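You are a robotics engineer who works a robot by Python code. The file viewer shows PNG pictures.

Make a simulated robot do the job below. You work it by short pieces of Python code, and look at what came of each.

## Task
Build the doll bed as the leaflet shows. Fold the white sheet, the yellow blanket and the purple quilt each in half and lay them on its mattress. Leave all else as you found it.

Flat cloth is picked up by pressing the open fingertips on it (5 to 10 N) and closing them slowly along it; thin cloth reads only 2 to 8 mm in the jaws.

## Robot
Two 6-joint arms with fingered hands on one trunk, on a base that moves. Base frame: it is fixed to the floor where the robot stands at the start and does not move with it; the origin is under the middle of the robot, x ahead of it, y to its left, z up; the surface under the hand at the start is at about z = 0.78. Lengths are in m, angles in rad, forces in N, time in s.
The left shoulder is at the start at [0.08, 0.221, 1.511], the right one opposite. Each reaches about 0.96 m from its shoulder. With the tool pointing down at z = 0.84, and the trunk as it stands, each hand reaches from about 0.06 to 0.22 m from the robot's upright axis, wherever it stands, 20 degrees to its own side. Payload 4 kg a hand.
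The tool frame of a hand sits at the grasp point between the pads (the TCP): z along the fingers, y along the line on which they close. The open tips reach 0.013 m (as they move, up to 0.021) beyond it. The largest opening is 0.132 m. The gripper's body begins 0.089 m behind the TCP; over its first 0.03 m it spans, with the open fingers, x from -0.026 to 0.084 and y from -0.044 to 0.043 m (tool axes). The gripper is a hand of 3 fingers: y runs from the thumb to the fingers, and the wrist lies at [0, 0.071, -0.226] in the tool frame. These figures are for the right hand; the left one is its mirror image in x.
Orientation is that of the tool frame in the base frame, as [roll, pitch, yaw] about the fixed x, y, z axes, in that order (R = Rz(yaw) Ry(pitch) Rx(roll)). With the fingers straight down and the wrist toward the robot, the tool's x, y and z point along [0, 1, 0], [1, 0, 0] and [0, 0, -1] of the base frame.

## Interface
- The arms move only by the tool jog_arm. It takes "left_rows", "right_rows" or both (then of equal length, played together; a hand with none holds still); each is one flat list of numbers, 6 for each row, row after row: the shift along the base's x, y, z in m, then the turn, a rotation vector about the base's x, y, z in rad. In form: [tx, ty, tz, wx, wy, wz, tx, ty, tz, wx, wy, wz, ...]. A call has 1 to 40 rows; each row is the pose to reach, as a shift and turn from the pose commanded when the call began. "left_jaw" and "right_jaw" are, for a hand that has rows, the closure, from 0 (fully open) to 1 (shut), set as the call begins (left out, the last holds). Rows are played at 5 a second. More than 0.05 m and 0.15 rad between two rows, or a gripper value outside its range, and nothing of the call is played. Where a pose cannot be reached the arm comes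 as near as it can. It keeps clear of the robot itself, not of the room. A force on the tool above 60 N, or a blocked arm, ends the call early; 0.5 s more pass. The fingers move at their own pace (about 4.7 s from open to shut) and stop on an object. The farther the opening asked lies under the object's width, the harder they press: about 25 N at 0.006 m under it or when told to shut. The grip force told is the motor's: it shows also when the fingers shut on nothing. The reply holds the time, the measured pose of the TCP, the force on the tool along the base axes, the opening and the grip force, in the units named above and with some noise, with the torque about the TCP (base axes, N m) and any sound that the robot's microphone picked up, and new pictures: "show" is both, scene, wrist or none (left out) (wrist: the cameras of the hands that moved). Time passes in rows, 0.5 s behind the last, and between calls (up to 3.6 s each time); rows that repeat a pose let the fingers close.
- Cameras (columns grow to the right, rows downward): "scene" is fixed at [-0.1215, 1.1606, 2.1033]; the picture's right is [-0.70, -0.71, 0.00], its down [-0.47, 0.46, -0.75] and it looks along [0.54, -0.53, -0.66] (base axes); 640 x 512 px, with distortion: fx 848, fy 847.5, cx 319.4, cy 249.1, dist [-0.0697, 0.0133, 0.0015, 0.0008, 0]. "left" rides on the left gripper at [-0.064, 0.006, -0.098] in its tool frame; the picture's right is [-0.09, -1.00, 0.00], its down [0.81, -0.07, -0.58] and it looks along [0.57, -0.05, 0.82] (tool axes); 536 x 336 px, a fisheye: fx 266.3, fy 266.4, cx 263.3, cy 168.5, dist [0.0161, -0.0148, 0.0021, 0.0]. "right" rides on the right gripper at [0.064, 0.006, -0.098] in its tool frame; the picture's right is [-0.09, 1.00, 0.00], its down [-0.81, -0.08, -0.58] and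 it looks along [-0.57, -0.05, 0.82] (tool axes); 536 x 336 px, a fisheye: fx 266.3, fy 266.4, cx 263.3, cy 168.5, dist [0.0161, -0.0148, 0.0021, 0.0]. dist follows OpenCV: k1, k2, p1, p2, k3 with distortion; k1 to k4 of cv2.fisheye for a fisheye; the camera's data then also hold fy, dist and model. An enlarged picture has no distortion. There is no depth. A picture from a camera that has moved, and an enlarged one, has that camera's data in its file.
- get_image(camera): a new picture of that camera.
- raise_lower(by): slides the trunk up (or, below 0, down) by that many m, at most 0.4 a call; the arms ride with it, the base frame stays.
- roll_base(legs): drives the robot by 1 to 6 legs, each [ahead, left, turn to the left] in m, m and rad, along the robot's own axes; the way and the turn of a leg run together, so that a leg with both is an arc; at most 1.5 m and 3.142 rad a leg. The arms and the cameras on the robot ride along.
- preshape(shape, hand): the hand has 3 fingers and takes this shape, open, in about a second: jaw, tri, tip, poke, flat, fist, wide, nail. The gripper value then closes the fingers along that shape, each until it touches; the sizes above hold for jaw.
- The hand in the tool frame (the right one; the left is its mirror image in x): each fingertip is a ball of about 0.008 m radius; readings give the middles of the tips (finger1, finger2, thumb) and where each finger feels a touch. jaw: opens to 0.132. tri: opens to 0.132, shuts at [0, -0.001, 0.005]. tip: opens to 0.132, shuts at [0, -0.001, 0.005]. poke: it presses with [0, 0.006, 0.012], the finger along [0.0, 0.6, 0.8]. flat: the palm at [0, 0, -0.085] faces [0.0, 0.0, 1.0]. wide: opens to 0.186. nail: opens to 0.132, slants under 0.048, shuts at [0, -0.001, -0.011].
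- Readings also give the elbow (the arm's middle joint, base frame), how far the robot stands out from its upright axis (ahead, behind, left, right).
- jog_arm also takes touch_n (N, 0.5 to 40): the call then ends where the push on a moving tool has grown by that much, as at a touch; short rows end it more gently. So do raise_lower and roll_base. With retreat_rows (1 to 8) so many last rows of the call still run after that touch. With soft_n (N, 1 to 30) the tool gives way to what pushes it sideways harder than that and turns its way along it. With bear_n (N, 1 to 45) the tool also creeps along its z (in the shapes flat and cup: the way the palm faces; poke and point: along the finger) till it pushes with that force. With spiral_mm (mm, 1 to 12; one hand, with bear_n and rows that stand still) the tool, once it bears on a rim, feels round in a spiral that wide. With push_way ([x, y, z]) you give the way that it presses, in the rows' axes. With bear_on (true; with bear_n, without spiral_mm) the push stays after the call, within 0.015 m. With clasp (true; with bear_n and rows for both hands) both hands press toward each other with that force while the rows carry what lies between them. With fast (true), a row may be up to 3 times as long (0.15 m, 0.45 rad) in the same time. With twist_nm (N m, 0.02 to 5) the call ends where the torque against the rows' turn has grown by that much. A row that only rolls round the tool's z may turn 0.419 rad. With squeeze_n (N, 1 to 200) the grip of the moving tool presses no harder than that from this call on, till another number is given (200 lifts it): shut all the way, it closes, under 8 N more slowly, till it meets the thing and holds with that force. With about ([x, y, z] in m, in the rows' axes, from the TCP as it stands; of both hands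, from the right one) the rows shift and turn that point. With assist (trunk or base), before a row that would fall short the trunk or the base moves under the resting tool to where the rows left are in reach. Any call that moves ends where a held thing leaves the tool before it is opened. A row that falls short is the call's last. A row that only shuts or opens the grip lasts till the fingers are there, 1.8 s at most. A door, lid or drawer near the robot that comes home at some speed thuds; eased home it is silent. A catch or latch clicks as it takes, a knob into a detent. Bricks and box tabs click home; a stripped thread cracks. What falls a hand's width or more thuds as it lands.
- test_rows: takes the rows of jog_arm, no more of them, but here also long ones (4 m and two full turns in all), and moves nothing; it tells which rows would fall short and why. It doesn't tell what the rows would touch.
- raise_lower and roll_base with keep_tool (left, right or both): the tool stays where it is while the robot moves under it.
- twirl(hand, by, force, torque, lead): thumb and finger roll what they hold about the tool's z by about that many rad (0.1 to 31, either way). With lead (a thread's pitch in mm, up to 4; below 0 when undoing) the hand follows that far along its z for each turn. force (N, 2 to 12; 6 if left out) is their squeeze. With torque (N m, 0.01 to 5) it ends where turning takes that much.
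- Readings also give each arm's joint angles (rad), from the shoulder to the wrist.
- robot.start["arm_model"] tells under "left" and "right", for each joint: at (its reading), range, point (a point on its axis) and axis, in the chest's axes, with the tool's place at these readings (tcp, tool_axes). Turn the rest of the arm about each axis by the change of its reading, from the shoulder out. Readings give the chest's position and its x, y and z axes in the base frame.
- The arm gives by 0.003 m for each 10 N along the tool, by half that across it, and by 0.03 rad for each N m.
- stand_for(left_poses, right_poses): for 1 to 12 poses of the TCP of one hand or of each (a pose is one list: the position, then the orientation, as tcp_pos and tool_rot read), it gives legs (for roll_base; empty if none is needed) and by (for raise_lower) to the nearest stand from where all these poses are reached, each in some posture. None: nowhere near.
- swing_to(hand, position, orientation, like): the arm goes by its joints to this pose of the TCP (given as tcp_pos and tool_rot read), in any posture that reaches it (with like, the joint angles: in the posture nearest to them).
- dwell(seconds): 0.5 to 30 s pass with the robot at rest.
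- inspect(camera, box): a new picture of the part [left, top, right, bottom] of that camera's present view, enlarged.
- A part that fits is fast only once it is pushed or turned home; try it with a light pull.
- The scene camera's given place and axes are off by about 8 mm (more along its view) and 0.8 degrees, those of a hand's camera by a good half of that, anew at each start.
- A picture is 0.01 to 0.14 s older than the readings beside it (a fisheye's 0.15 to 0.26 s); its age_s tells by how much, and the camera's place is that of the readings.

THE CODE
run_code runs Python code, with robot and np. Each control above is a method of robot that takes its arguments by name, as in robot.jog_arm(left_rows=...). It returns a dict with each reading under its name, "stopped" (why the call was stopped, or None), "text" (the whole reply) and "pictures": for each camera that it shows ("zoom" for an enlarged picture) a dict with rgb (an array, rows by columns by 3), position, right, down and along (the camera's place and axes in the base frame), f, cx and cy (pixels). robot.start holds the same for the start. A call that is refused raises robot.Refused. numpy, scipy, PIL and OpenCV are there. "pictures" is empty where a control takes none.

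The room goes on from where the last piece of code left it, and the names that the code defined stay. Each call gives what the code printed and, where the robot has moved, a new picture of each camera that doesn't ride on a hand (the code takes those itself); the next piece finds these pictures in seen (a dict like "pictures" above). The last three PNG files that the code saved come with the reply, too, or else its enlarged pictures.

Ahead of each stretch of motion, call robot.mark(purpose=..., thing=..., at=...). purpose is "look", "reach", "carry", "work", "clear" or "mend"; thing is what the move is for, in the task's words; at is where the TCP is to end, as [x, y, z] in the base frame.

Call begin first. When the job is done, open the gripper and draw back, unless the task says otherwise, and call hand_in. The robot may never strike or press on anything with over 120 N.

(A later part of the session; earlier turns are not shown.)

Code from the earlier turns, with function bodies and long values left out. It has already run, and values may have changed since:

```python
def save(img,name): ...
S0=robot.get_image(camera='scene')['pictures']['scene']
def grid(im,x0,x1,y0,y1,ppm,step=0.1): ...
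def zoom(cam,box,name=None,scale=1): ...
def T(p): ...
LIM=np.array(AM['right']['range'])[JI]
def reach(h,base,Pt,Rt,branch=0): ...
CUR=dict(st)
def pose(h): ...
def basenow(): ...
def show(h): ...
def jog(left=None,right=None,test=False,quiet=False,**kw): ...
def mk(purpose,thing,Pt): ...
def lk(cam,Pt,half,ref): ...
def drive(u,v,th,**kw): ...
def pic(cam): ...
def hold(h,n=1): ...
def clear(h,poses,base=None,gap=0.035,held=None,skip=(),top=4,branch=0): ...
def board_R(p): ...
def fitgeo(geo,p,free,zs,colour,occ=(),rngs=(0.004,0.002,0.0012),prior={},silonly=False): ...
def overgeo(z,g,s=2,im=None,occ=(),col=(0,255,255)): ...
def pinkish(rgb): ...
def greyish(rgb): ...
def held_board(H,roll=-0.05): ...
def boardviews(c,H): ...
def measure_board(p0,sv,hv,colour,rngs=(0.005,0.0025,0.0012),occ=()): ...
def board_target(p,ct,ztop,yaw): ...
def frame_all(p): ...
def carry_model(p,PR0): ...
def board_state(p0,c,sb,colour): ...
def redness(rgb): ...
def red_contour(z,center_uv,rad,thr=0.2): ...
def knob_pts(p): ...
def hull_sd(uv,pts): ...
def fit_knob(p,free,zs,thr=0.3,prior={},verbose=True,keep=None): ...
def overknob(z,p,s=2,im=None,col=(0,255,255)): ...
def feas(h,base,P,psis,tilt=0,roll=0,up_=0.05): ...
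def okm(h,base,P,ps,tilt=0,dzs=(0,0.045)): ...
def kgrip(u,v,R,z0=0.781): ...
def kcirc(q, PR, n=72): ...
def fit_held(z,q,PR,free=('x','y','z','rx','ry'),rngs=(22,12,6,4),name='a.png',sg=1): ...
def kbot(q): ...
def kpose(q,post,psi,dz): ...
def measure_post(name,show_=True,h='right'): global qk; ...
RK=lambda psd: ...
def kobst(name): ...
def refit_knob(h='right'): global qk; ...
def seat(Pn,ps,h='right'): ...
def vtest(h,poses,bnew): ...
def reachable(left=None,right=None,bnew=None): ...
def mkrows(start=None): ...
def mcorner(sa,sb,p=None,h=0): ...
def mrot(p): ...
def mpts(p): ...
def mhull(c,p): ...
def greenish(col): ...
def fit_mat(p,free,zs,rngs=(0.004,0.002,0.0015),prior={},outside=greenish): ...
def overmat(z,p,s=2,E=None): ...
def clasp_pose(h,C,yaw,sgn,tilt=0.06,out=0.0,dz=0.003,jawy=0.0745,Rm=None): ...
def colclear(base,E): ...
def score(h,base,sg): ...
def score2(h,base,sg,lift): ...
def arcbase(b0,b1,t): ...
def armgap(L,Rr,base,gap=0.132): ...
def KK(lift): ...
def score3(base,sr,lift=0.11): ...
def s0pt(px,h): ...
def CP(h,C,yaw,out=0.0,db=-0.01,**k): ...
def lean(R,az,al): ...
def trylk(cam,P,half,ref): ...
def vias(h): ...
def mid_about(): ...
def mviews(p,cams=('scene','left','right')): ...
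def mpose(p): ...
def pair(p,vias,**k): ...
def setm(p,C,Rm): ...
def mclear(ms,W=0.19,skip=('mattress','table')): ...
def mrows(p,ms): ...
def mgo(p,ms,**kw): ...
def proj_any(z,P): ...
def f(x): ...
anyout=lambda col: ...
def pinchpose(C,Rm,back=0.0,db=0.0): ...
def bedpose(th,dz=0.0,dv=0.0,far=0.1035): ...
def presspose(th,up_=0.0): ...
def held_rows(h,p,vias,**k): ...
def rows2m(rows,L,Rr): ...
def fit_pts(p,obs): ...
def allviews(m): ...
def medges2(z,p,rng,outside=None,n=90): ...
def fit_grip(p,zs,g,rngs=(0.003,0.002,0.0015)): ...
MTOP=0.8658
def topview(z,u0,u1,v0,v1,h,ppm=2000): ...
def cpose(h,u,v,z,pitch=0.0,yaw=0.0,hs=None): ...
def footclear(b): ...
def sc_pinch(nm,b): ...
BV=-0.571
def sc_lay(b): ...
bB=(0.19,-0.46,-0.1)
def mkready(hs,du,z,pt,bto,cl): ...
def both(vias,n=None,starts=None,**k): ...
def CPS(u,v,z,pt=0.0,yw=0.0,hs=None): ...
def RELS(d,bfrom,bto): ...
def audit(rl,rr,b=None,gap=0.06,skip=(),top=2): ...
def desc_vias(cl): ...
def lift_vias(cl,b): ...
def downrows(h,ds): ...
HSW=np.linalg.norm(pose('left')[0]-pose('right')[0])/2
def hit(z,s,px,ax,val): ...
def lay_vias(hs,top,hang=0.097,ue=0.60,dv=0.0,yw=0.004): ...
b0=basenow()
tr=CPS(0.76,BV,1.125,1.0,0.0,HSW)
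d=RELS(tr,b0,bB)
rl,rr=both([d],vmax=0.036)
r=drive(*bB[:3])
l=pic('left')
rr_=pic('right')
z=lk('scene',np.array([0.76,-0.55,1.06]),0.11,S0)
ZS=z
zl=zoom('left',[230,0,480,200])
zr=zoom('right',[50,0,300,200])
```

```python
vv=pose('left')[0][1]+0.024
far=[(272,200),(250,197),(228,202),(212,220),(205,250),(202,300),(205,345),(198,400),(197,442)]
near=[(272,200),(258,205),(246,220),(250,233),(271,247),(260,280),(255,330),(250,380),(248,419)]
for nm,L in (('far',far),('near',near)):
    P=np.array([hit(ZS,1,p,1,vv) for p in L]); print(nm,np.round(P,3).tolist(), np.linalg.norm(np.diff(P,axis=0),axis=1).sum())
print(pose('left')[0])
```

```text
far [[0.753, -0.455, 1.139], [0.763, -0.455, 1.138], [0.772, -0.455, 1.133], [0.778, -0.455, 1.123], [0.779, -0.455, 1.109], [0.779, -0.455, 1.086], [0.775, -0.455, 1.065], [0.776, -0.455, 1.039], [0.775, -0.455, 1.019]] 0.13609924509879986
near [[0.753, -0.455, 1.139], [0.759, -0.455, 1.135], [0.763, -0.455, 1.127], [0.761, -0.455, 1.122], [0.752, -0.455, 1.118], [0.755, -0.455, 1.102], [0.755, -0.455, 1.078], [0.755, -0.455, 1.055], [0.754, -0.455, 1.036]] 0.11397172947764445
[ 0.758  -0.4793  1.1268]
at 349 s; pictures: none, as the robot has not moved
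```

```python
def lay_vias(hs,top,hang=0.091,ue=0.595,dv=0.0,yw=0.004,ze=0.029):
    return [CPS(0.782,BV+dv,1.02,0.9,yw,hs),CPS(0.772,BV+dv,top+hang-0.008,0.8,yw,hs),CPS(0.70,BV+dv,top+hang-0.022,0.75,yw,hs),CPS(ue+0.035,BV+dv,top+ze+0.012,0.73,yw,hs),CPS(ue,BV+dv,top+ze,0.72,yw,hs)]
rl,rr=both(lay_vias(HSW,MTOP,dv=-0.002),vmax=0.022)
print(len(rl))
assert audit(rl,rr,gap=0.0,top=4) and reachable(rl,rr)
mk('carry','white sheet',rl[-1][0]*0.5+rr[-1][0]*0.5)
r=jog(left=rl,right=rr)
z=lk('scene',np.array([0.64,BV,0.89]),0.17,S0); save(z['rgb'],'a.png'); ZS=z
l=pic('left'); rr_=pic('right'); save(np.hstack([l['rgb'],rr_['rgb']]),'c.png')
```

```text
19
  left n=19 m=0.30 col=0.191  clear: [('mattress', 'finger', 0.014, 18), ('postNL', 'palm', 0.027, 18), ('railN', 'finger', 0.037, 18), ('head', 'palm', 0.039, 16)]
  right n=19 m=0.34 col=0.164  clear: [('mattress', 'finger', 0.014, 18), ('railN', 'finger', 0.037, 18), ('postFR', 'finger', 0.045, 10), ('postNR', 'palm', 0.046, 18)]
left joints allow a turn about the tool's z of: [4.189, -1.571] | right joints allow a turn about the tool's z of: [2.793, -3.142]
left t=354.3 P [ 0.5905 -0.474   0.8986] psi 0.0069 roll/tilt [-0.7386 -0.0013] F [-0.5 -1.4  0.3] M [-0.03 -0.06 -0.01] gap 0.0 grip 25.1
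right t=354.3 P [ 0.5914 -0.6746  0.8982] psi -0.0015 roll/tilt [-0.7316  0.0064] F [-0.7  0.3  1.5] M [0.1  0.01 0.09] gap 0.0007 grip 25.5
at 354 s; pictures: scene, a.png, c.png
```

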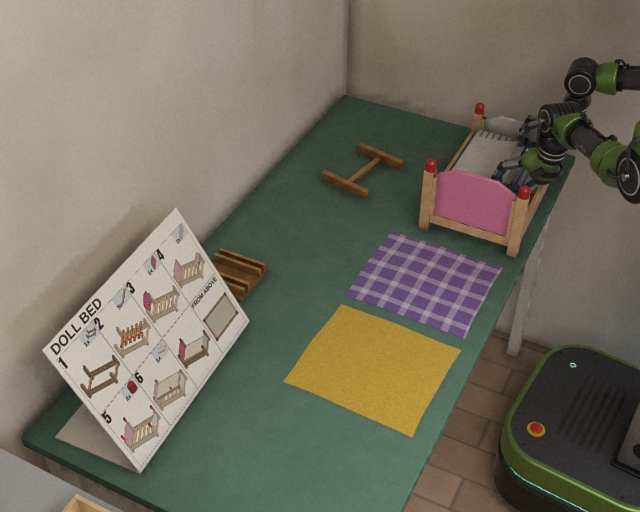

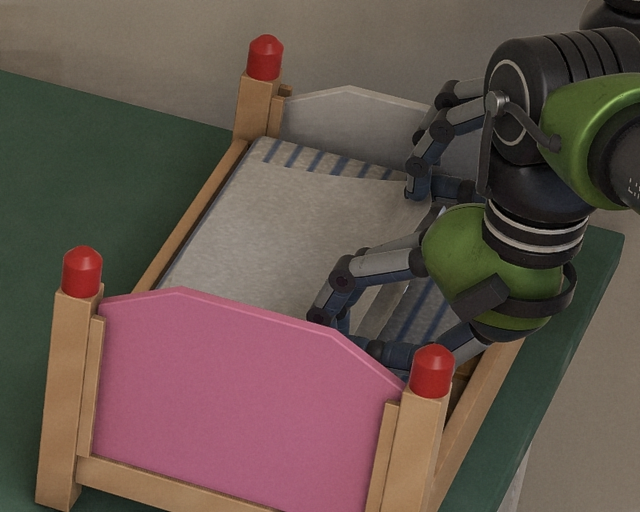

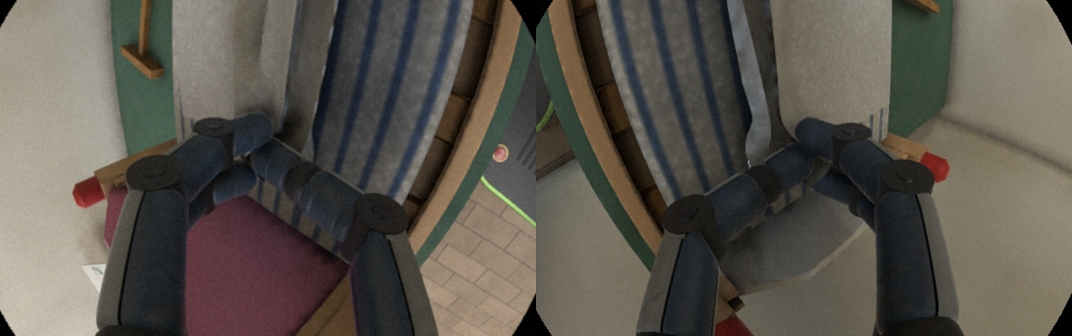

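```python
z=lk('scene',np.array([0.66,-0.60,0.87]),0.10,S0); save(z['rgb'],'a.png'); ZS=z
tv=topview(z,0.50,0.80,-0.78,-0.40,MTOP+0.002,ppm=2000); save(grid(tv,0.50,0.80,-0.78,-0.40,2000,0.05),'b.png')
zl=zoom('left',[130,0,400,200]); zr=zoom('right',[130,0,400,200]); save(np.hstack([zl['rgb'],zr['rgb']]),'c.png')
```

```text
at 354 s; pictures: a.png, b.png, c.png
```

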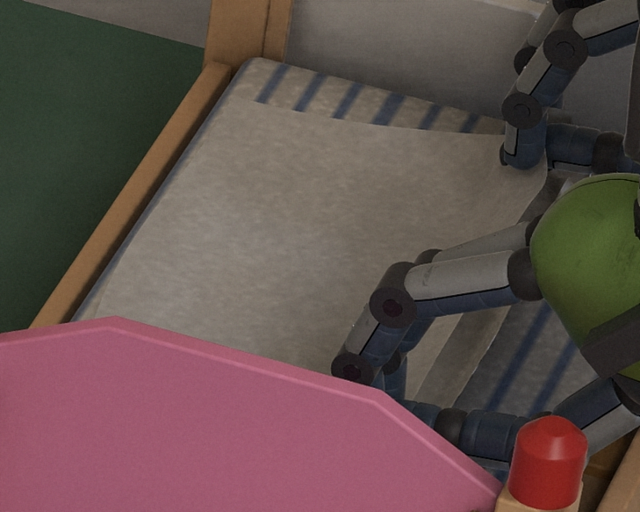

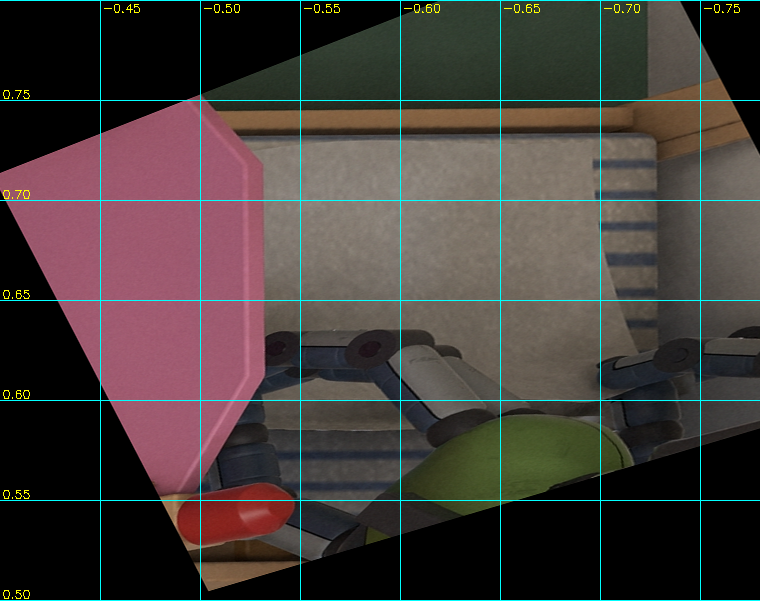

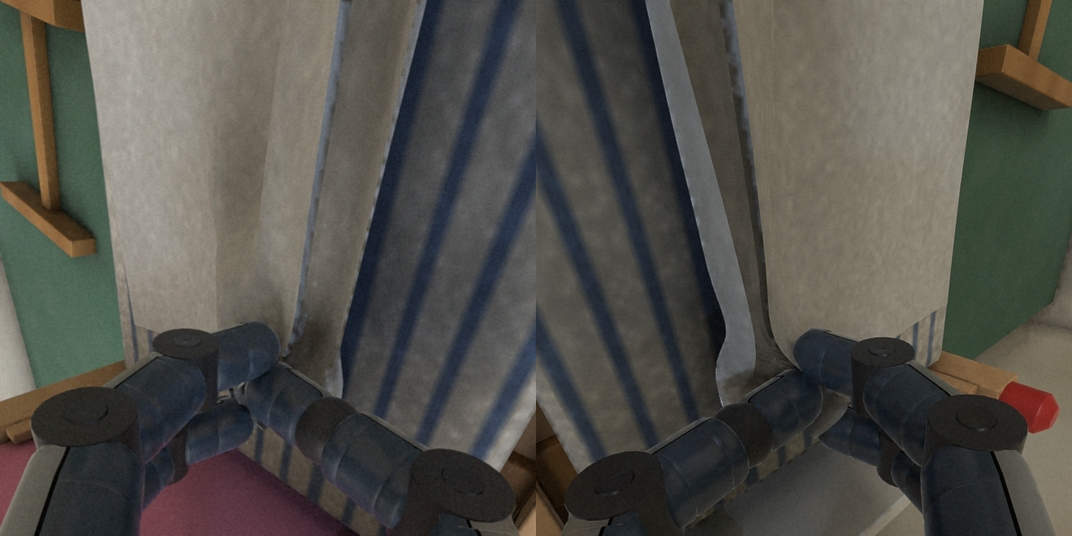

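```python
dv=-0.002
rl,rr=both([CPS(0.579,BV+dv,MTOP+0.029,0.72,0.004,HSW)],n=2)
assert audit(rl,rr,gap=0.025,top=3) and reachable(rl,rr)
r=jog(left=rl,right=rr); assert not r['stopped']
mk('clear','white sheet',np.array([0.53,BV,0.93]))
st_={h:pose(h) for h in ('left','right')}
rl,rr=both([CPS(0.55,BV+dv,MTOP+0.036,0.72,0.004,HSW),CPS(0.53,BV+dv,MTOP+0.07,0.72,0.004,HSW)],vmax=0.016)
rl=hold('left',4)+rl; rr=hold('right',4)+rr
assert audit(rl,rr,gap=0.025,top=3) and reachable(rl,rr)
r=jog(left=rl,right=rr,left_jaw=0.80,right_jaw=0.80)
z=lk('scene',np.array([0.64,-0.59,0.87]),0.12,S0); save(z['rgb'],'a.png'); ZS=z
tv=topview(z,0.50,0.80,-0.78,-0.40,MTOP+0.002,ppm=2000); save(grid(tv,0.50,0.80,-0.78,-0.40,2000,0.05),'b.png')
l=pic('left'); rr_=pic('right'); save(np.hstack([l['rgb'],rr_['rgb']]),'c.png')
```

```text
left n=2 m=0.62 col=0.196  clear: [('mattress', 'finger', 0.006, 1), ('postNL', 'palm', 0.028, 0), ('railN', 'finger', 0.029, 1)]
  right n=2 m=0.66 col=0.164  clear: [('mattress', 'finger', 0.006, 1), ('railN', 'finger', 0.029, 1), ('postNR', 'palm', 0.046, 0)]
left joints allow a turn about the tool's z of: [4.189, -1.571] | right joints allow a turn about the tool's z of: [2.793, -3.142]
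left t=355.3 P [ 0.576  -0.4723  0.8979] psi 0.0034 roll/tilt [-0.7256  0.0038] F [-0.1 -1.2 -0.4] M [-0.1  -0.05 -0.04] gap 0.0 grip 24.6
right t=355.3 P [ 0.5768 -0.6733  0.8983] psi 0.0057 roll/tilt [-0.7346 -0.0039] F [0.6 0.3 0.7] M [0.16 0.11 0.14] gap 0.0007 grip 24.6
  left n=11 m=0.52 col=0.198  clear: [('mattress', 'finger', 0.006, 0), ('railN', 'finger', 0.026, 5), ('postNL', 'palm', 0.029, 0)]
  right n=11 m=0.60 col=0.165  clear: [('mattress', 'finger', 0.006, 0), ('railN', 'finger', 0.026, 5), ('postNR', 'finger', 0.046, 8)]
left joints allow a turn about the tool's z of: [4.363, -1.396] | right joints allow a turn about the tool's z of: [1.571, -3.142]
left t=358.7 P [ 0.5262 -0.4728  0.9392] psi 0.0000 roll/tilt [-0.7366 -0.    ] F [-0.4 -0.5 -1.1] M [ 0.05 -0.15  0.03] gap 0.0266 grip 0.1
right t=358.7 P [ 0.5267 -0.6733  0.9393] psi 0.0057 roll/tilt [-0.7346 -0.0039] F [-0.9 -1.3  0.5] M [ 0.14 -0.1   0.13] gap 0.0266 grip 0.1
at 359 s; pictures: scene, a.png, b.png, c.png
```

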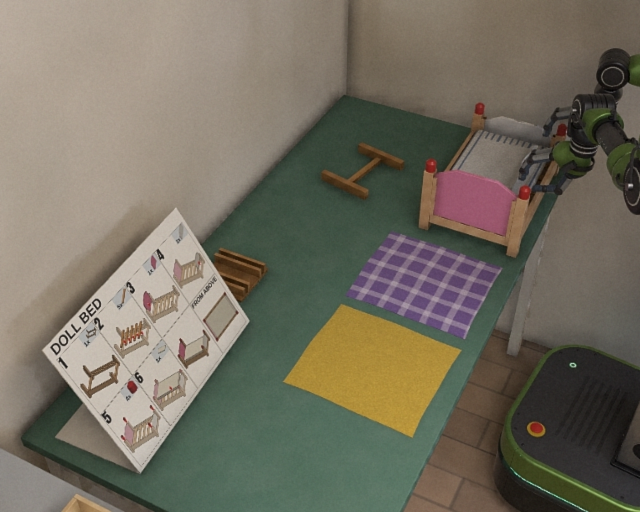

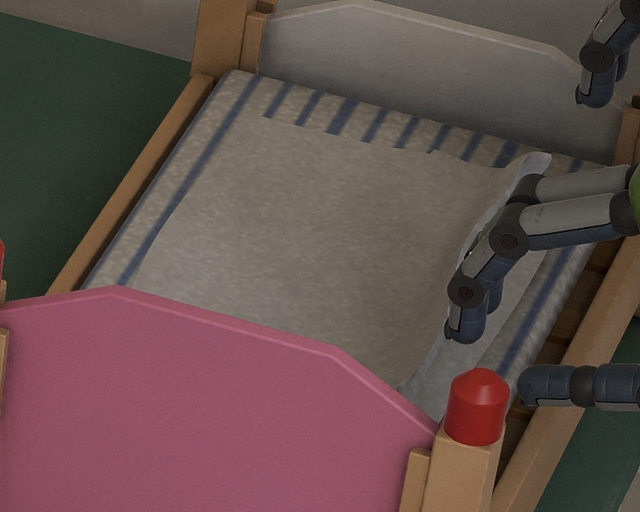

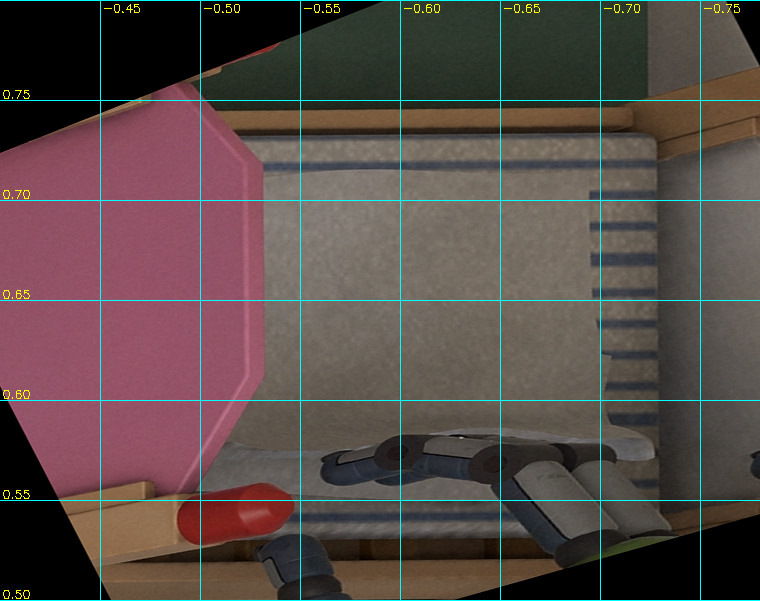

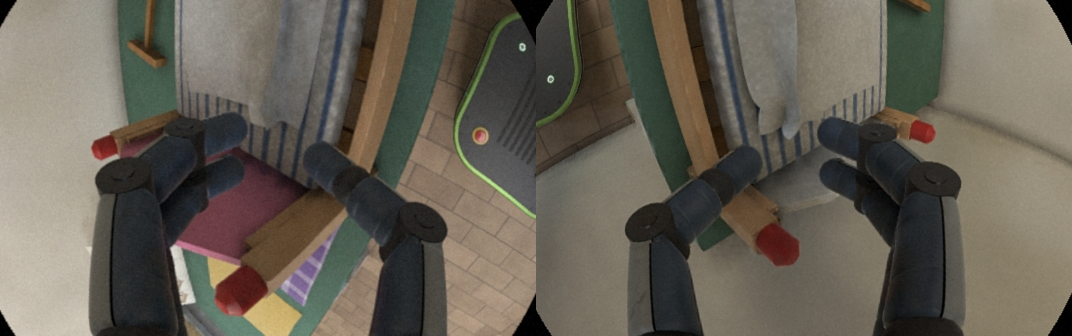

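```python
zl=zoom('left',[160,0,380,150]); zr=zoom('right',[150,0,370,150]); save(zl['rgb'],'b.png'); save(zr['rgb'],'c.png'); ZL,ZR=zl,zr
z=lk('scene',np.array([0.60,-0.67,0.87]),0.065,S0); save(z['rgb'],'a.png'); ZS=z
```

```text
at 359 s; pictures: b.png, c.png, a.png
```

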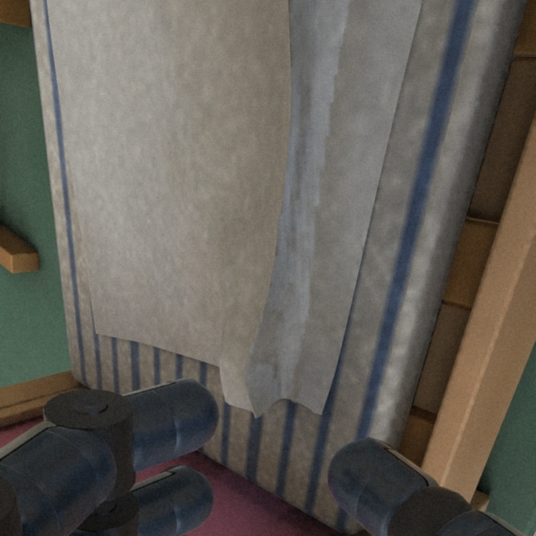

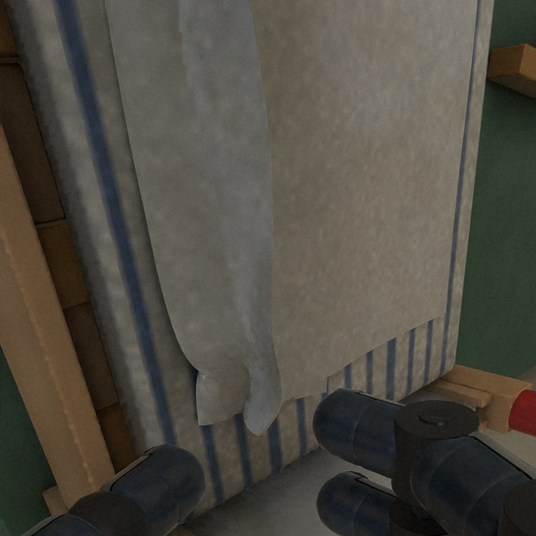

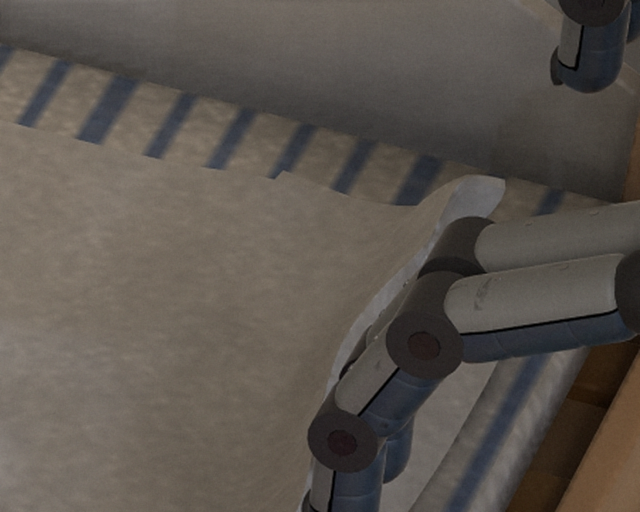

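```python
def enh(im,lo=2,hi=98):
    im=im.astype(float); a,b=np.percentile(im,lo),np.percentile(im,hi); return np.clip((im-a)/(b-a)*255,0,255)
zl2=zoom('left',[225,70,315,140]); zr2=zoom('right',[215,85,305,150])
save(np.hstack([enh(zl2['rgb'])[:380],enh(zr2['rgb'])[:380]]),'c.png')
for nm,z,pts in (('L',ZL,[(95,335),(222,368),(224,402),(257,415),(322,415),(420,0)]),('R',ZR,[(447,315),(328,378),(328,392),(283,400),(258,435),(198,425),(197,372),(105,0)])):
    print(nm,[np.round(hit(z,1,p,2,MTOP+0.002),3)[:2].tolist() for p in pts])
print([np.round(hit(ZS,1,p,2,MTOP+0.002),3)[:2].tolist() for p in [(283,171),(276,178),(410,206),(505,180)]])
a=topview(ZL,0.52,0.74,-0.60,-0.41,MTOP+0.002,ppm=3000); b=topview(ZR,0.52,0.74,-0.74,-0.55,MTOP+0.002,ppm=3000)
save(np.hstack([grid(a,0.52,0.74,-0.60,-0.41,3000,0.05),grid(b,0.52,0.74,-0.74,-0.55,3000,0.05)]),'b.png')
```

```text
L [[0.703, -0.441], [0.611, -0.454], [0.608, -0.44], [0.589, -0.441], [0.559, -0.454], [0.554, -0.566]]
R [[0.719, -0.696], [0.626, -0.7], [0.626, -0.706], [0.598, -0.7], [0.583, -0.71], [0.555, -0.694], [0.559, -0.674], [0.552, -0.577]]
[[0.622, -0.705], [0.623, -0.701], [0.589, -0.705], [0.571, -0.727]]
at 359 s; pictures: c.png, b.png
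```

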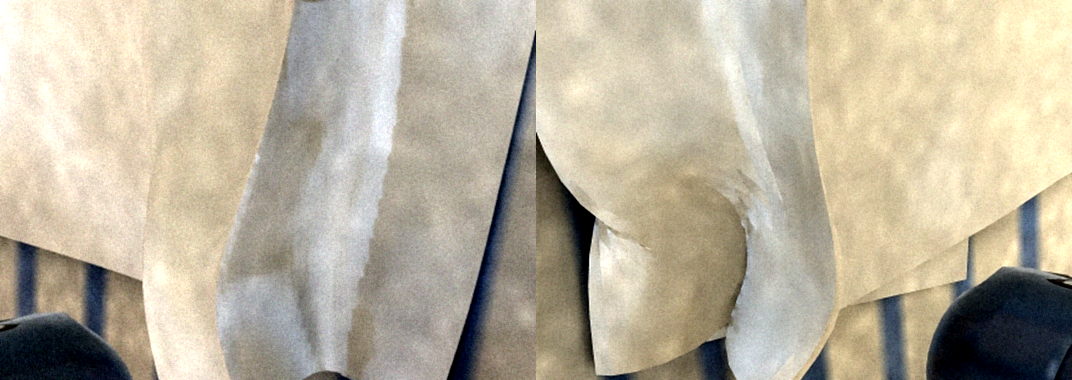

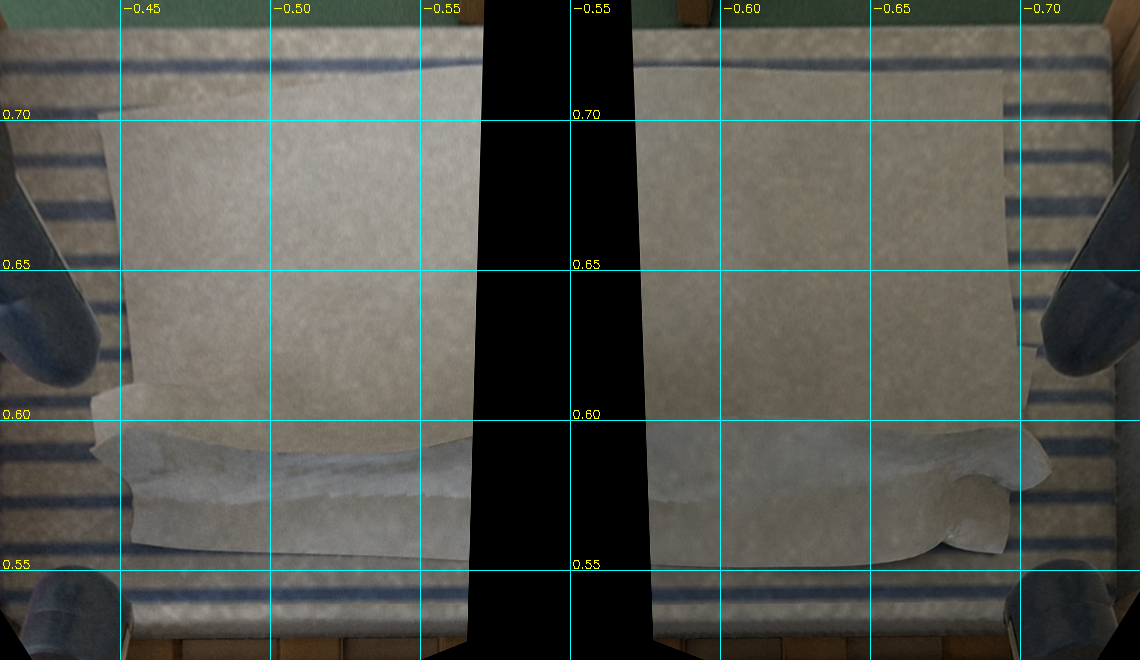

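```python
VC=-0.569
def keyposes_w(p1=0.75,p2=0.3):
    return [CPS(0.681,VC,0.90,0.08,0.04,0.1),CPS(0.681,VC,0.870,0.0,0.04,0.1),CPS(0.69,VC,0.95,0.3,0.03,0.1),CPS(0.745,VC,1.125,p1,0.0,0.1),CPS(0.69,VC,1.085,p1-0.15,0.0,0.1),CPS(0.55,VC,0.946,p2,0,0.1),CPS(0.62,VC,0.905,0.1,0,0.1),CPS(0.68,VC,0.874,0.0,0,0.1)]
def score(b,kp):
    m=9;c=9
    for k in kp:
        for h in k:
            r=reach(h,b,*k[h])
            if r is None: return None
            m=min(m,r[1]); c=min(c,colclear(b,r[2]))
    return m,c
res=[]
for p1,p2 in ((0.75,0.3),(0.75,0.1),(0.9,0.2)):
  kp=keyposes_w(p1,p2)
  for u in np.arange(0.28,0.46,0.02):
    for v in (-0.58,-0.55,-0.52,-0.49,-0.46,-0.43):
        for th in (-0.4,-0.3,-0.2,-0.1,0,0.1):
            b=(u,v,th,1.58); fc=footclear(b)
            if fc<0.025: continue
            s=score(b,kp)
            if s: res.append((round(min(s[0],(s[1]-0.09)*3),3),np.round(s,3).tolist(),np.round(b,2).tolist(),round(fc,3),p1,p2))
res.sort(key=lambda a:-a[0])
for x in res[:15]: print(x)
print(CUR['stands out'])
```

```text
(np.float64(-0.012), [-0.012, 0.162], [0.42, -0.52, 0.1, 1.58], np.float64(0.031), 0.9, 0.2)
(np.float64(-0.014), [-0.014, 0.162], [0.42, -0.52, 0.1, 1.58], np.float64(0.031), 0.75, 0.3)
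(np.float64(-0.014), [-0.014, 0.162], [0.42, -0.52, 0.1, 1.58], np.float64(0.031), 0.75, 0.1)
(np.float64(-0.014), [-0.014, 0.164], [0.44, -0.52, 0.1, 1.58], np.float64(0.029), 0.9, 0.2)
(np.float64(-0.023), [-0.023, 0.162], [0.44, -0.49, 0.0, 1.58], np.float64(0.052), 0.9, 0.2)
(np.float64(-0.024), [-0.024, 0.162], [0.44, -0.49, 0.0, 1.58], np.float64(0.052), 0.75, 0.3)
(np.float64(-0.024), [-0.024, 0.162], [0.44, -0.49, 0.0, 1.58], np.float64(0.052), 0.75, 0.1)
(np.float64(-0.025), [-0.025, 0.149], [0.42, -0.49, 0.1, 1.58], np.float64(0.06), 0.9, 0.2)
(np.float64(-0.03), [-0.03, 0.149], [0.42, -0.49, 0.1, 1.58], np.float64(0.06), 0.75, 0.3)
(np.float64(-0.03), [-0.03, 0.149], [0.42, -0.49, 0.1, 1.58], np.float64(0.06), 0.75, 0.1)
(np.float64(-0.03), [-0.03, 0.148], [0.44, -0.49, 0.1, 1.58], np.float64(0.058), 0.9, 0.2)
(np.float64(-0.031), [-0.031, 0.162], [0.4, -0.52, 0.1, 1.58], np.float64(0.033), 0.75, 0.3)
(np.float64(-0.031), [-0.031, 0.162], [0.4, -0.52, 0.1, 1.58], np.float64(0.033), 0.75, 0.1)
(np.float64(-0.031), [-0.031, 0.162], [0.4, -0.52, 0.1, 1.58], np.float64(0.033), 0.9, 0.2)
(np.float64(-0.031), [-0.031, 0.124], [0.42, -0.46, 0.1, 1.58], np.float64(0.09), 0.9, 0.2)
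[0.39, 0.29, 0.36, 0.32]
at 359 s; pictures: none, as the robot has not moved
```

```python
for h in ('left','right'):
    print(h,[ (np.round(j['range'],2).tolist()) for j in robot.start['arm_model'][h]['joints']] if 'joints' in robot.start['arm_model'][h] else robot.start['arm_model'][h].keys())
b=(0.42,-0.52,0.1,1.58)
for k in keyposes_w():
    print([ (np.round(reach(h,b,*k[h])[0],2).tolist(),round(reach(h,b,*k[h])[1],3)) for h in k])
print(CUR['left_joint angles'],CUR['right_joint angles'])
```

```text
left dict_keys(['at', 'range', 'point', 'axis', 'slides', 'tcp', 'tool_axes'])
right dict_keys(['at', 'range', 'point', 'axis', 'slides', 'tcp', 'tool_axes'])
[([-0.71, -0.19, 1.67, 0.39, -1.96, 0.71], np.float64(0.052)), ([-0.2, -0.4, 1.83, 0.16, -2.02, 0.28], np.float64(-0.012))]
[([-0.68, -0.13, 1.51, 0.41, -1.94, 0.65], np.float64(0.068)), ([-0.18, -0.33, 1.68, 0.17, -2.02, 0.26], np.float64(-0.01))]
[([-0.81, -0.3, 1.92, 0.27, -1.9, 0.79], np.float64(0.103)), ([-0.26, -0.55, 2.08, 0.13, -1.9, 0.35], np.float64(0.103))]
[([-0.94, -0.32, 2.38, -0.05, -2.02, 0.81], np.float64(-0.012)), ([-0.4, -0.68, 2.58, -0.03, -1.85, 0.49], np.float64(-0.014))]
[([-1.01, -0.39, 2.35, 0.08, -2.01, 0.94], np.float64(-0.006)), ([-0.49, -0.76, 2.53, 0.05, -1.85, 0.6], np.float64(0.033))]
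[([-1.3, -0.52, 2.05, 0.36, -1.68, 1.21], np.float64(0.329)), ([-1.09, -0.85, 2.18, 0.36, -1.49, 1.14], np.float64(0.3))]
[([-0.86, -0.32, 1.79, 0.42, -1.9, 0.81], np.float64(0.11)), ([-0.32, -0.58, 1.95, 0.24, -1.91, 0.43], np.float64(0.094))]
[([-0.68, -0.12, 1.51, 0.39, -1.96, 0.62], np.float64(0.042)), ([-0.17, -0.35, 1.7, 0.19, -2.02, 0.29], np.float64(-0.012))]
[-0.927, -0.337, 0.0, 1.845, -0.033, -1.485, 1.033] [-0.241, -0.529, 0.0, 1.967, -0.007, -1.401, 0.134]
at 359 s; pictures: none, as the robot has not moved
```

```python
print(np.round(LIM,3).tolist())
def keyposes_w(p1=0.9,p2=0.3,p0=0.0):
    return [CPS(0.681,VC,0.870,p0,0.04,0.1),CPS(0.68,VC,0.874,p0,0,0.1),CPS(0.69,VC,0.95,0.35,0.03,0.1),CPS(0.735,VC,1.12,p1,0.0,0.1),CPS(0.69,VC,1.085,p1-0.1,0.0,0.1),CPS(0.55,VC,0.946,p2,0,0.1),CPS(0.62,VC,0.905,0.1,0,0.1)]
res=[]
kp=keyposes_w()
for u in np.arange(0.34,0.50,0.02):
    for v in np.arange(-0.54,-0.15,0.03):
        for th in np.arange(-1.0,0.55,0.1):
            b=(u,v,th,1.585); fc=footclear(b)
            if fc<0.025: continue
            s=score(b,kp)
            if s: res.append((round(min(s[0],(s[1]-0.09)*3),3),np.round(s,3).tolist(),np.round(b,2).tolist(),round(fc,3),round(score(b,kp[:2])[0],3)))
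res.sort(key=lambda a:-a[0])
for x in res[:25]: print(x)
```

```text
[[-1.868, 1.868], [-1.152, 2.164], [0.035, 2.566], [-2.862, 2.862], [-2.007, 2.007], [-3.002, 3.002]]
(np.float64(0.13), [0.13, 0.174], [0.4, -0.15, -0.4, 1.58], np.float64(0.342), np.float64(0.16))
(np.float64(0.125), [0.125, 0.165], [0.42, -0.15, -0.4, 1.58], np.float64(0.341), np.float64(0.159))
(np.float64(0.124), [0.124, 0.198], [0.36, -0.15, -0.5, 1.58], np.float64(0.34), np.float64(0.238))
(np.float64(0.118), [0.118, 0.193], [0.38, -0.15, -0.5, 1.58], np.float64(0.337), np.float64(0.214))
(np.float64(0.116), [0.116, 0.157], [0.44, -0.15, -0.4, 1.58], np.float64(0.341), np.float64(0.157))
(np.float64(0.114), [0.114, 0.137], [0.4, -0.18, -0.3, 1.58], np.float64(0.321), np.float64(0.119))
(np.float64(0.114), [0.117, 0.128], [0.42, -0.18, -0.3, 1.58], np.float64(0.321), np.float64(0.119))
(np.float64(0.108), [0.108, 0.188], [0.4, -0.15, -0.5, 1.58], np.float64(0.335), np.float64(0.189))
(np.float64(0.108), [0.108, 0.15], [0.46, -0.15, -0.4, 1.58], np.float64(0.341), np.float64(0.159))
(np.float64(0.102), [0.102, 0.147], [0.38, -0.18, -0.3, 1.58], np.float64(0.322), np.float64(0.123))
(np.float64(0.102), [0.102, 0.144], [0.46, -0.15, -0.3, 1.58], np.float64(0.351), np.float64(0.144))
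(np.float64(0.101), [0.101, 0.144], [0.48, -0.15, -0.4, 1.58], np.float64(0.341), np.float64(0.165))
(np.float64(0.1), [0.1, 0.15], [0.4, -0.18, -0.4, 1.58], np.float64(0.312), np.float64(0.125))
(np.float64(0.098), [0.098, 0.178], [0.42, -0.15, -0.5, 1.58], np.float64(0.333), np.float64(0.173))
(np.float64(0.095), [0.095, 0.125], [0.46, -0.21, -0.0, 1.58], np.float64(0.332), np.float64(0.175))
(np.float64(0.093), [0.093, 0.139], [0.42, -0.18, -0.4, 1.58], np.float64(0.311), np.float64(0.119))
(np.float64(0.093), [0.107, 0.121], [0.44, -0.18, -0.3, 1.58], np.float64(0.321), np.float64(0.123))
(np.float64(0.092), [0.092, 0.193], [0.34, -0.18, -0.5, 1.58], np.float64(0.315), np.float64(0.234))
(np.float64(0.092), [0.092, 0.195], [0.38, -0.15, -0.6, 1.58], np.float64(0.334), np.float64(0.203))
(np.float64(0.092), [0.092, 0.141], [0.48, -0.15, -0.3, 1.58], np.float64(0.352), np.float64(0.177))
(np.float64(0.091), [0.091, 0.161], [0.38, -0.18, -0.4, 1.58], np.float64(0.313), np.float64(0.136))
(np.float64(0.09), [0.113, 0.12], [0.44, -0.18, -0.2, 1.58], np.float64(0.333), np.float64(0.136))
(np.float64(0.09), [0.09, 0.169], [0.44, -0.15, -0.5, 1.58], np.float64(0.332), np.float64(0.164))
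(np.float64(0.09), [0.094, 0.12], [0.48, -0.18, -0.2, 1.58], np.float64(0.336), np.float64(0.166))
(np.float64(0.089), [0.089, 0.188], [0.36, -0.18, -0.5, 1.58], np.float64(0.311), np.float64(0.19))
at 359 s; pictures: none, as the robot has not moved
```

```python
for v in np.arange(-0.54,-0.14,0.03):
    c=[x for x in res if abs(x[2][1]-v)<0.006]
    if c: print(c[0])
print(T(S0['position']) if 'position' in S0 else None)
```

```text
(np.float64(0.005), [0.005, 0.14], [0.4, -0.54, 0.3, 1.58], np.float64(0.025), np.float64(0.019))
(np.float64(0.009), [0.009, 0.174], [0.46, -0.51, -0.0, 1.58], np.float64(0.032), np.float64(0.019))
(np.float64(-0.003), [-0.003, 0.173], [0.48, -0.48, -0.1, 1.58], np.float64(0.053), np.float64(0.005))
(np.float64(-0.01), [-0.01, 0.158], [0.48, -0.45, -0.1, 1.58], np.float64(0.083), np.float64(-0.003))
(np.float64(-0.022), [-0.022, 0.087], [0.38, -0.42, -1.0, 1.58], np.float64(0.115), np.float64(0.159))
(np.float64(-0.01), [-0.01, 0.11], [0.38, -0.39, -1.0, 1.58], np.float64(0.141), np.float64(0.152))
(np.float64(0.007), [0.007, 0.127], [0.38, -0.36, -1.0, 1.58], np.float64(0.166), np.float64(0.056))
(np.float64(0.013), [0.013, 0.146], [0.4, -0.33, -1.0, 1.58], np.float64(0.181), np.float64(0.184))
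(np.float64(0.034), [0.034, 0.157], [0.4, -0.3, -1.0, 1.58], np.float64(0.208), np.float64(0.095))
(np.float64(0.047), [0.047, 0.108], [0.4, -0.27, 0.2, 1.58], np.float64(0.285), np.float64(0.047))
(np.float64(0.075), [0.092, 0.115], [0.42, -0.24, 0.1, 1.58], np.float64(0.309), np.float64(0.092))
(np.float64(0.095), [0.095, 0.125], [0.46, -0.21, -0.0, 1.58], np.float64(0.332), np.float64(0.175))
(np.float64(0.114), [0.114, 0.137], [0.4, -0.18, -0.3, 1.58], np.float64(0.321), np.float64(0.119))
(np.float64(0.13), [0.13, 0.174], [0.4, -0.15, -0.4, 1.58], np.float64(0.342), np.float64(0.16))
[0.2351 1.143  2.1033]
at 359 s; pictures: none, as the robot has not moved
```

```python
bW=(0.40,-0.16,-0.37)
b0=basenow()
post=CPS(0.68,-0.40,1.025,0.58,-0.26,0.1); d=RELS(post,bW,b0)
print({h:np.round(d[h][0],3) for h in d})
rl,rr=both([CPS(0.527,BV-0.004,0.985,0.68,0.004,0.1),d],vmax=0.035)
ok=audit(rl,rr,gap=0.032,top=3) and reachable(rl,rr)
# sweep during drive
for t in np.linspace(0,1,6):
    bb=tuple(np.array(b0[:3])*(1-t)+np.array(bW)*t)+(b0[3],)
    dd=RELS(d,bb,b0)
    for h in dd: print(round(t,1),h,np.round(dd[h][0],3),end=''); clear(h,[dd[h]],bb,gap=0.032,top=2)
bb=bW+(b0[3],)
vias=[CPS(0.68,VC+0.01,0.99,0.42,0.0,0.1),CPS(0.681,VC,0.93,0.18,0.04,0.1),CPS(0.681,VC,0.892,0.0,0.04,0.1)]
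l2,r2=both(vias,starts=post)
print(audit(l2,r2,b=bb,gap=0.032,top=4), min(armgap(a,c,bb,0.032) for a,c in zip(l2,r2)), ok)
```

```text
{'left': array([ 0.939, -0.135,  1.029]), 'right': array([ 0.839, -0.308,  1.029])}
  left n=20 m=0.12 col=0.174  clear: [('head', 'finger', 0.023, 5), ('postNL', 'finger', 0.028, 4), ('postFL', 'finger', 0.057, 8)]
right OUT
0.0 left [ 0.939 -0.135  1.029]  clear: [('wall', 'finger', 0.213, 0), ('leaflet', 'finger', 0.232, 0)]
0.0 right [ 0.839 -0.308  1.029]out of reach 0
  clear: []
0.2 left [ 0.998 -0.113  1.029]  clear: [('wall', 'finger', 0.155, 0), ('leaflet', 'finger', 0.19, 0)]
0.2 right [ 0.888 -0.281  1.029]out of reach 0
  clear: []
0.4 left [ 1.054 -0.092  1.029]  clear: [('wall', 'finger', 0.099, 0), ('leaflet', 'palm', 0.142, 0)]
0.4 right [ 0.936 -0.254  1.029]out of reach 0
  clear: []
0.6 left [ 1.108 -0.072  1.029]  clear: [('wall', 'finger', 0.044, 0), ('wall', 'wrist', 0.075, 0)]
0.6 right [ 0.982 -0.227  1.029]out of reach 0
  clear: []
0.8 left [ 1.16  -0.053  1.029]  clear: [('wall', 'finger', -0.007, 0), ('wall', 'wrist', 0.02, 0)]
0.8 right [ 1.026 -0.201  1.029]out of reach 0
  clear: []
1.0 left [ 1.21  -0.034  1.029]  clear: [('wall', 'finger', -0.057, 0), ('wall', 'wrist', -0.032, 0)]
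1.0 right [ 1.068 -0.175  1.029]out of reach 0
  clear: []
  left n=10 m=0.12 col=0.186  clear: [('mattress', 'finger', 0.016, 9), ('head', 'finger', 0.028, 3), ('postFL', 'finger', 0.041, 9), ('railF', 'finger', 0.047, 9)]
  right n=10 m=0.05 col=0.125  clear: [('mattress', 'finger', 0.016, 9), ('railF', 'finger', 0.042, 9), ('postFR', 'finger', 0.049, 9), ('foot', 'finger', 0.057, 8)]
True 0.01667474610875508 False
at 359 s; pictures: none, as the robot has not moved
```

```python
d=RELS(post,b0,bW)
print({h:np.round(d[h][0],3) for h in d})
rl,rr=both([CPS(0.527,BV-0.004,0.985,0.68,0.004,0.1),d],vmax=0.035)
ok=audit(rl,rr,gap=0.032,top=3) and reachable(rl,rr)
for t in np.linspace(0,1,6):
    bb=tuple(np.array(b0[:3])*(1-t)+np.array(bW)*t)+(b0[3],)
    dd=RELS(post,bb,bW)
    for h in dd: print(round(t,1),h,np.round(dd[h][0],3),end=''); clear(h,[dd[h]],bb,gap=0.032,top=2)
print(ok)
bb=bW+(b0[3],)
print([(round(reach('right',bb,*x)[1],2),np.round(reach('right',bb,*x)[0],2).tolist()) for x in r2])
```

```text
{'left': array([ 0.52 , -0.527,  1.029]), 'right': array([ 0.521, -0.727,  1.029])}
  left n=6 m=0.13 col=0.198  clear: [('postNL', 'finger', 0.048, 0), ('head', 'finger', 0.055, 0), ('mattress', 'finger', 0.057, 0)]
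  right n=6 m=0.14 col=0.136  clear: [('postNR', 'finger', 0.052, 0), ('mattress', 'finger', 0.057, 0), ('railN', 'finger', 0.064, 0)]
0.0 left [ 0.52  -0.527  1.029]  clear: [('postNL', 'finger', 0.117, 0), ('head', 'finger', 0.128, 0)]
0.0 right [ 0.521 -0.727  1.029]  clear: [('postNR', 'finger', 0.073, 0), ('sidewall', 'wrist', 0.092, 0)]
0.2 left [ 0.558 -0.482  1.029]  clear: [('postNL', 'finger', 0.076, 0), ('head', 'finger', 0.086, 0)]
0.2 right [ 0.549 -0.682  1.029]  clear: [('postNR', 'finger', 0.09, 0), ('foot', 'finger', 0.112, 0)]
0.4 left [ 0.596 -0.438  1.029]  clear: [('head', 'finger', 0.049, 0), ('postNL', 'finger', 0.051, 0)]
0.4 right [ 0.576 -0.637  1.029]  clear: [('postNR', 'finger', 0.124, 0), ('mattress', 'finger', 0.136, 0)]
0.6 left [ 0.633 -0.393  1.029]  clear: [('head', 'finger', 0.033, 0), ('postNL', 'finger', 0.059, 0)]
0.6 right [ 0.602 -0.591  1.029]  clear: [('mattress', 'finger', 0.136, 0), ('railN', 'finger', 0.159, 0)]
0.8 left [ 0.668 -0.348  1.029]  clear: [('head', 'finger', 0.05, 0), ('postFL', 'finger', 0.065, 0)]
0.8 right [ 0.627 -0.544  1.029]  clear: [('postNL', 'finger', 0.131, 0), ('mattress', 'finger', 0.136, 0)]
1.0 left [ 0.703 -0.303  1.029]  clear: [('postFL', 'finger', 0.075, 0), ('head', 'finger', 0.086, 0)]
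1.0 right [ 0.652 -0.496  1.029]  clear: [('head', 'finger', 0.096, 0), ('postNL', 'finger', 0.099, 0)]
True
[(np.float64(0.13), [0.08, -0.45, 2.21, -0.03, -1.88, -0.21]), (np.float64(0.09), [0.19, -0.38, 2.17, -0.05, -1.92, -0.35]), (np.float64(0.06), [0.3, -0.29, 2.09, -0.09, -1.95, -0.52]), (np.float64(0.05), [0.38, -0.19, 1.99, -0.13, -1.96, -0.67]), (np.float64(0.06), [0.43, -0.08, 1.86, -0.18, -1.95, -0.81]), (np.float64(0.06), [0.41, -0.0, 1.72, -0.26, -1.94, -0.86]), (np.float64(0.08), [0.36, 0.06, 1.54, -0.33, -1.93, -0.83]), (np.float64(0.08), [0.32, 0.14, 1.37, -0.39, -1.92, -0.79]), (np.float64(0.09), [0.29, 0.2, 1.22, -0.43, -1.92, -0.74]), (np.float64(0.09), [0.28, 0.22, 1.16, -0.44, -1.92, -0.73])]
at 359 s; pictures: scene
```

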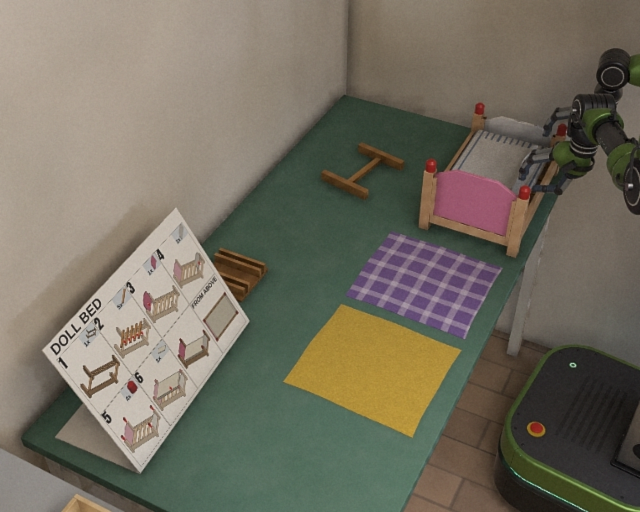

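```python
mk('mend','white sheet',np.array([0.681,VC,0.892]))
r=jog(left=rl,right=rr,left_jaw=0.757,right_jaw=0.757,quiet=True); assert not r['stopped']
r=drive(*bW); assert not r['stopped']
vias=[CPS(0.68,VC+0.01,0.995,0.46,0.0,0.1),CPS(0.681,VC,0.935,0.2,0.04,0.1),CPS(0.681,VC,0.890,0.0,0.04,0.1)]
rl,rr=both(vias,vmax=0.036)
assert audit(rl,rr,gap=0.032,top=3) and reachable(rl,rr)
r=jog(left=rl,right=rr)
l=pic('left'); rr_=pic('right'); save(np.hstack([l['rgb'],rr_['rgb']]),'c.png')
zl=zoom('left',[160,30,380,230]); zr=zoom('right',[150,30,370,230]); ZL,ZR=zl,zr
save(np.hstack([zl['rgb'],zr['rgb']]),'a.png')
a=topview(l,0.54,0.75,-0.56,-0.41,MTOP+0.001,ppm=3000); b=topview(rr_,0.54,0.75,-0.74,-0.59,MTOP+0.001,ppm=3000)
save(np.hstack([grid(a,0.54,0.75,-0.56,-0.41,3000,0.05),grid(b,0.54,0.75,-0.74,-0.59,3000,0.05)]),'b.png')
```

```text
left joints allow a turn about the tool's z of: [0.175, -1.745] | right joints allow a turn about the tool's z of: [0.873, -2.793]
stopped None base [ 0.4041 -0.154  -0.3696  1.5801] odo [0.4324, -0.023, -0.062]
  left n=11 m=0.12 col=0.186  clear: [('mattress', 'finger', 0.014, 10), ('head', 'finger', 0.028, 3), ('postFL', 'finger', 0.041, 10)]
  right n=11 m=0.06 col=0.123  clear: [('mattress', 'finger', 0.014, 10), ('railF', 'finger', 0.04, 10), ('postFR', 'finger', 0.048, 10)]
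left joints allow a turn about the tool's z of: [0.524, -1.571] | right joints allow a turn about the tool's z of: [0.349, -2.094]
left t=366.3 P [ 0.6761 -0.4704  0.8942] psi 0.0400 roll/tilt [-0.0156  0.004 ] F [ 0.7 -0.   0.8] M [0.03 0.09 0.01] gap 0.0322 grip 0.1
right t=366.3 P [ 0.684  -0.6704  0.8939] psi 0.0380 roll/tilt [-0.0126  0.    ] F [1.  0.9 1.3] M [-0.15  0.13  0.04] gap 0.0322 grip 0.1
at 366 s; pictures: scene, c.png, a.png, b.png
```

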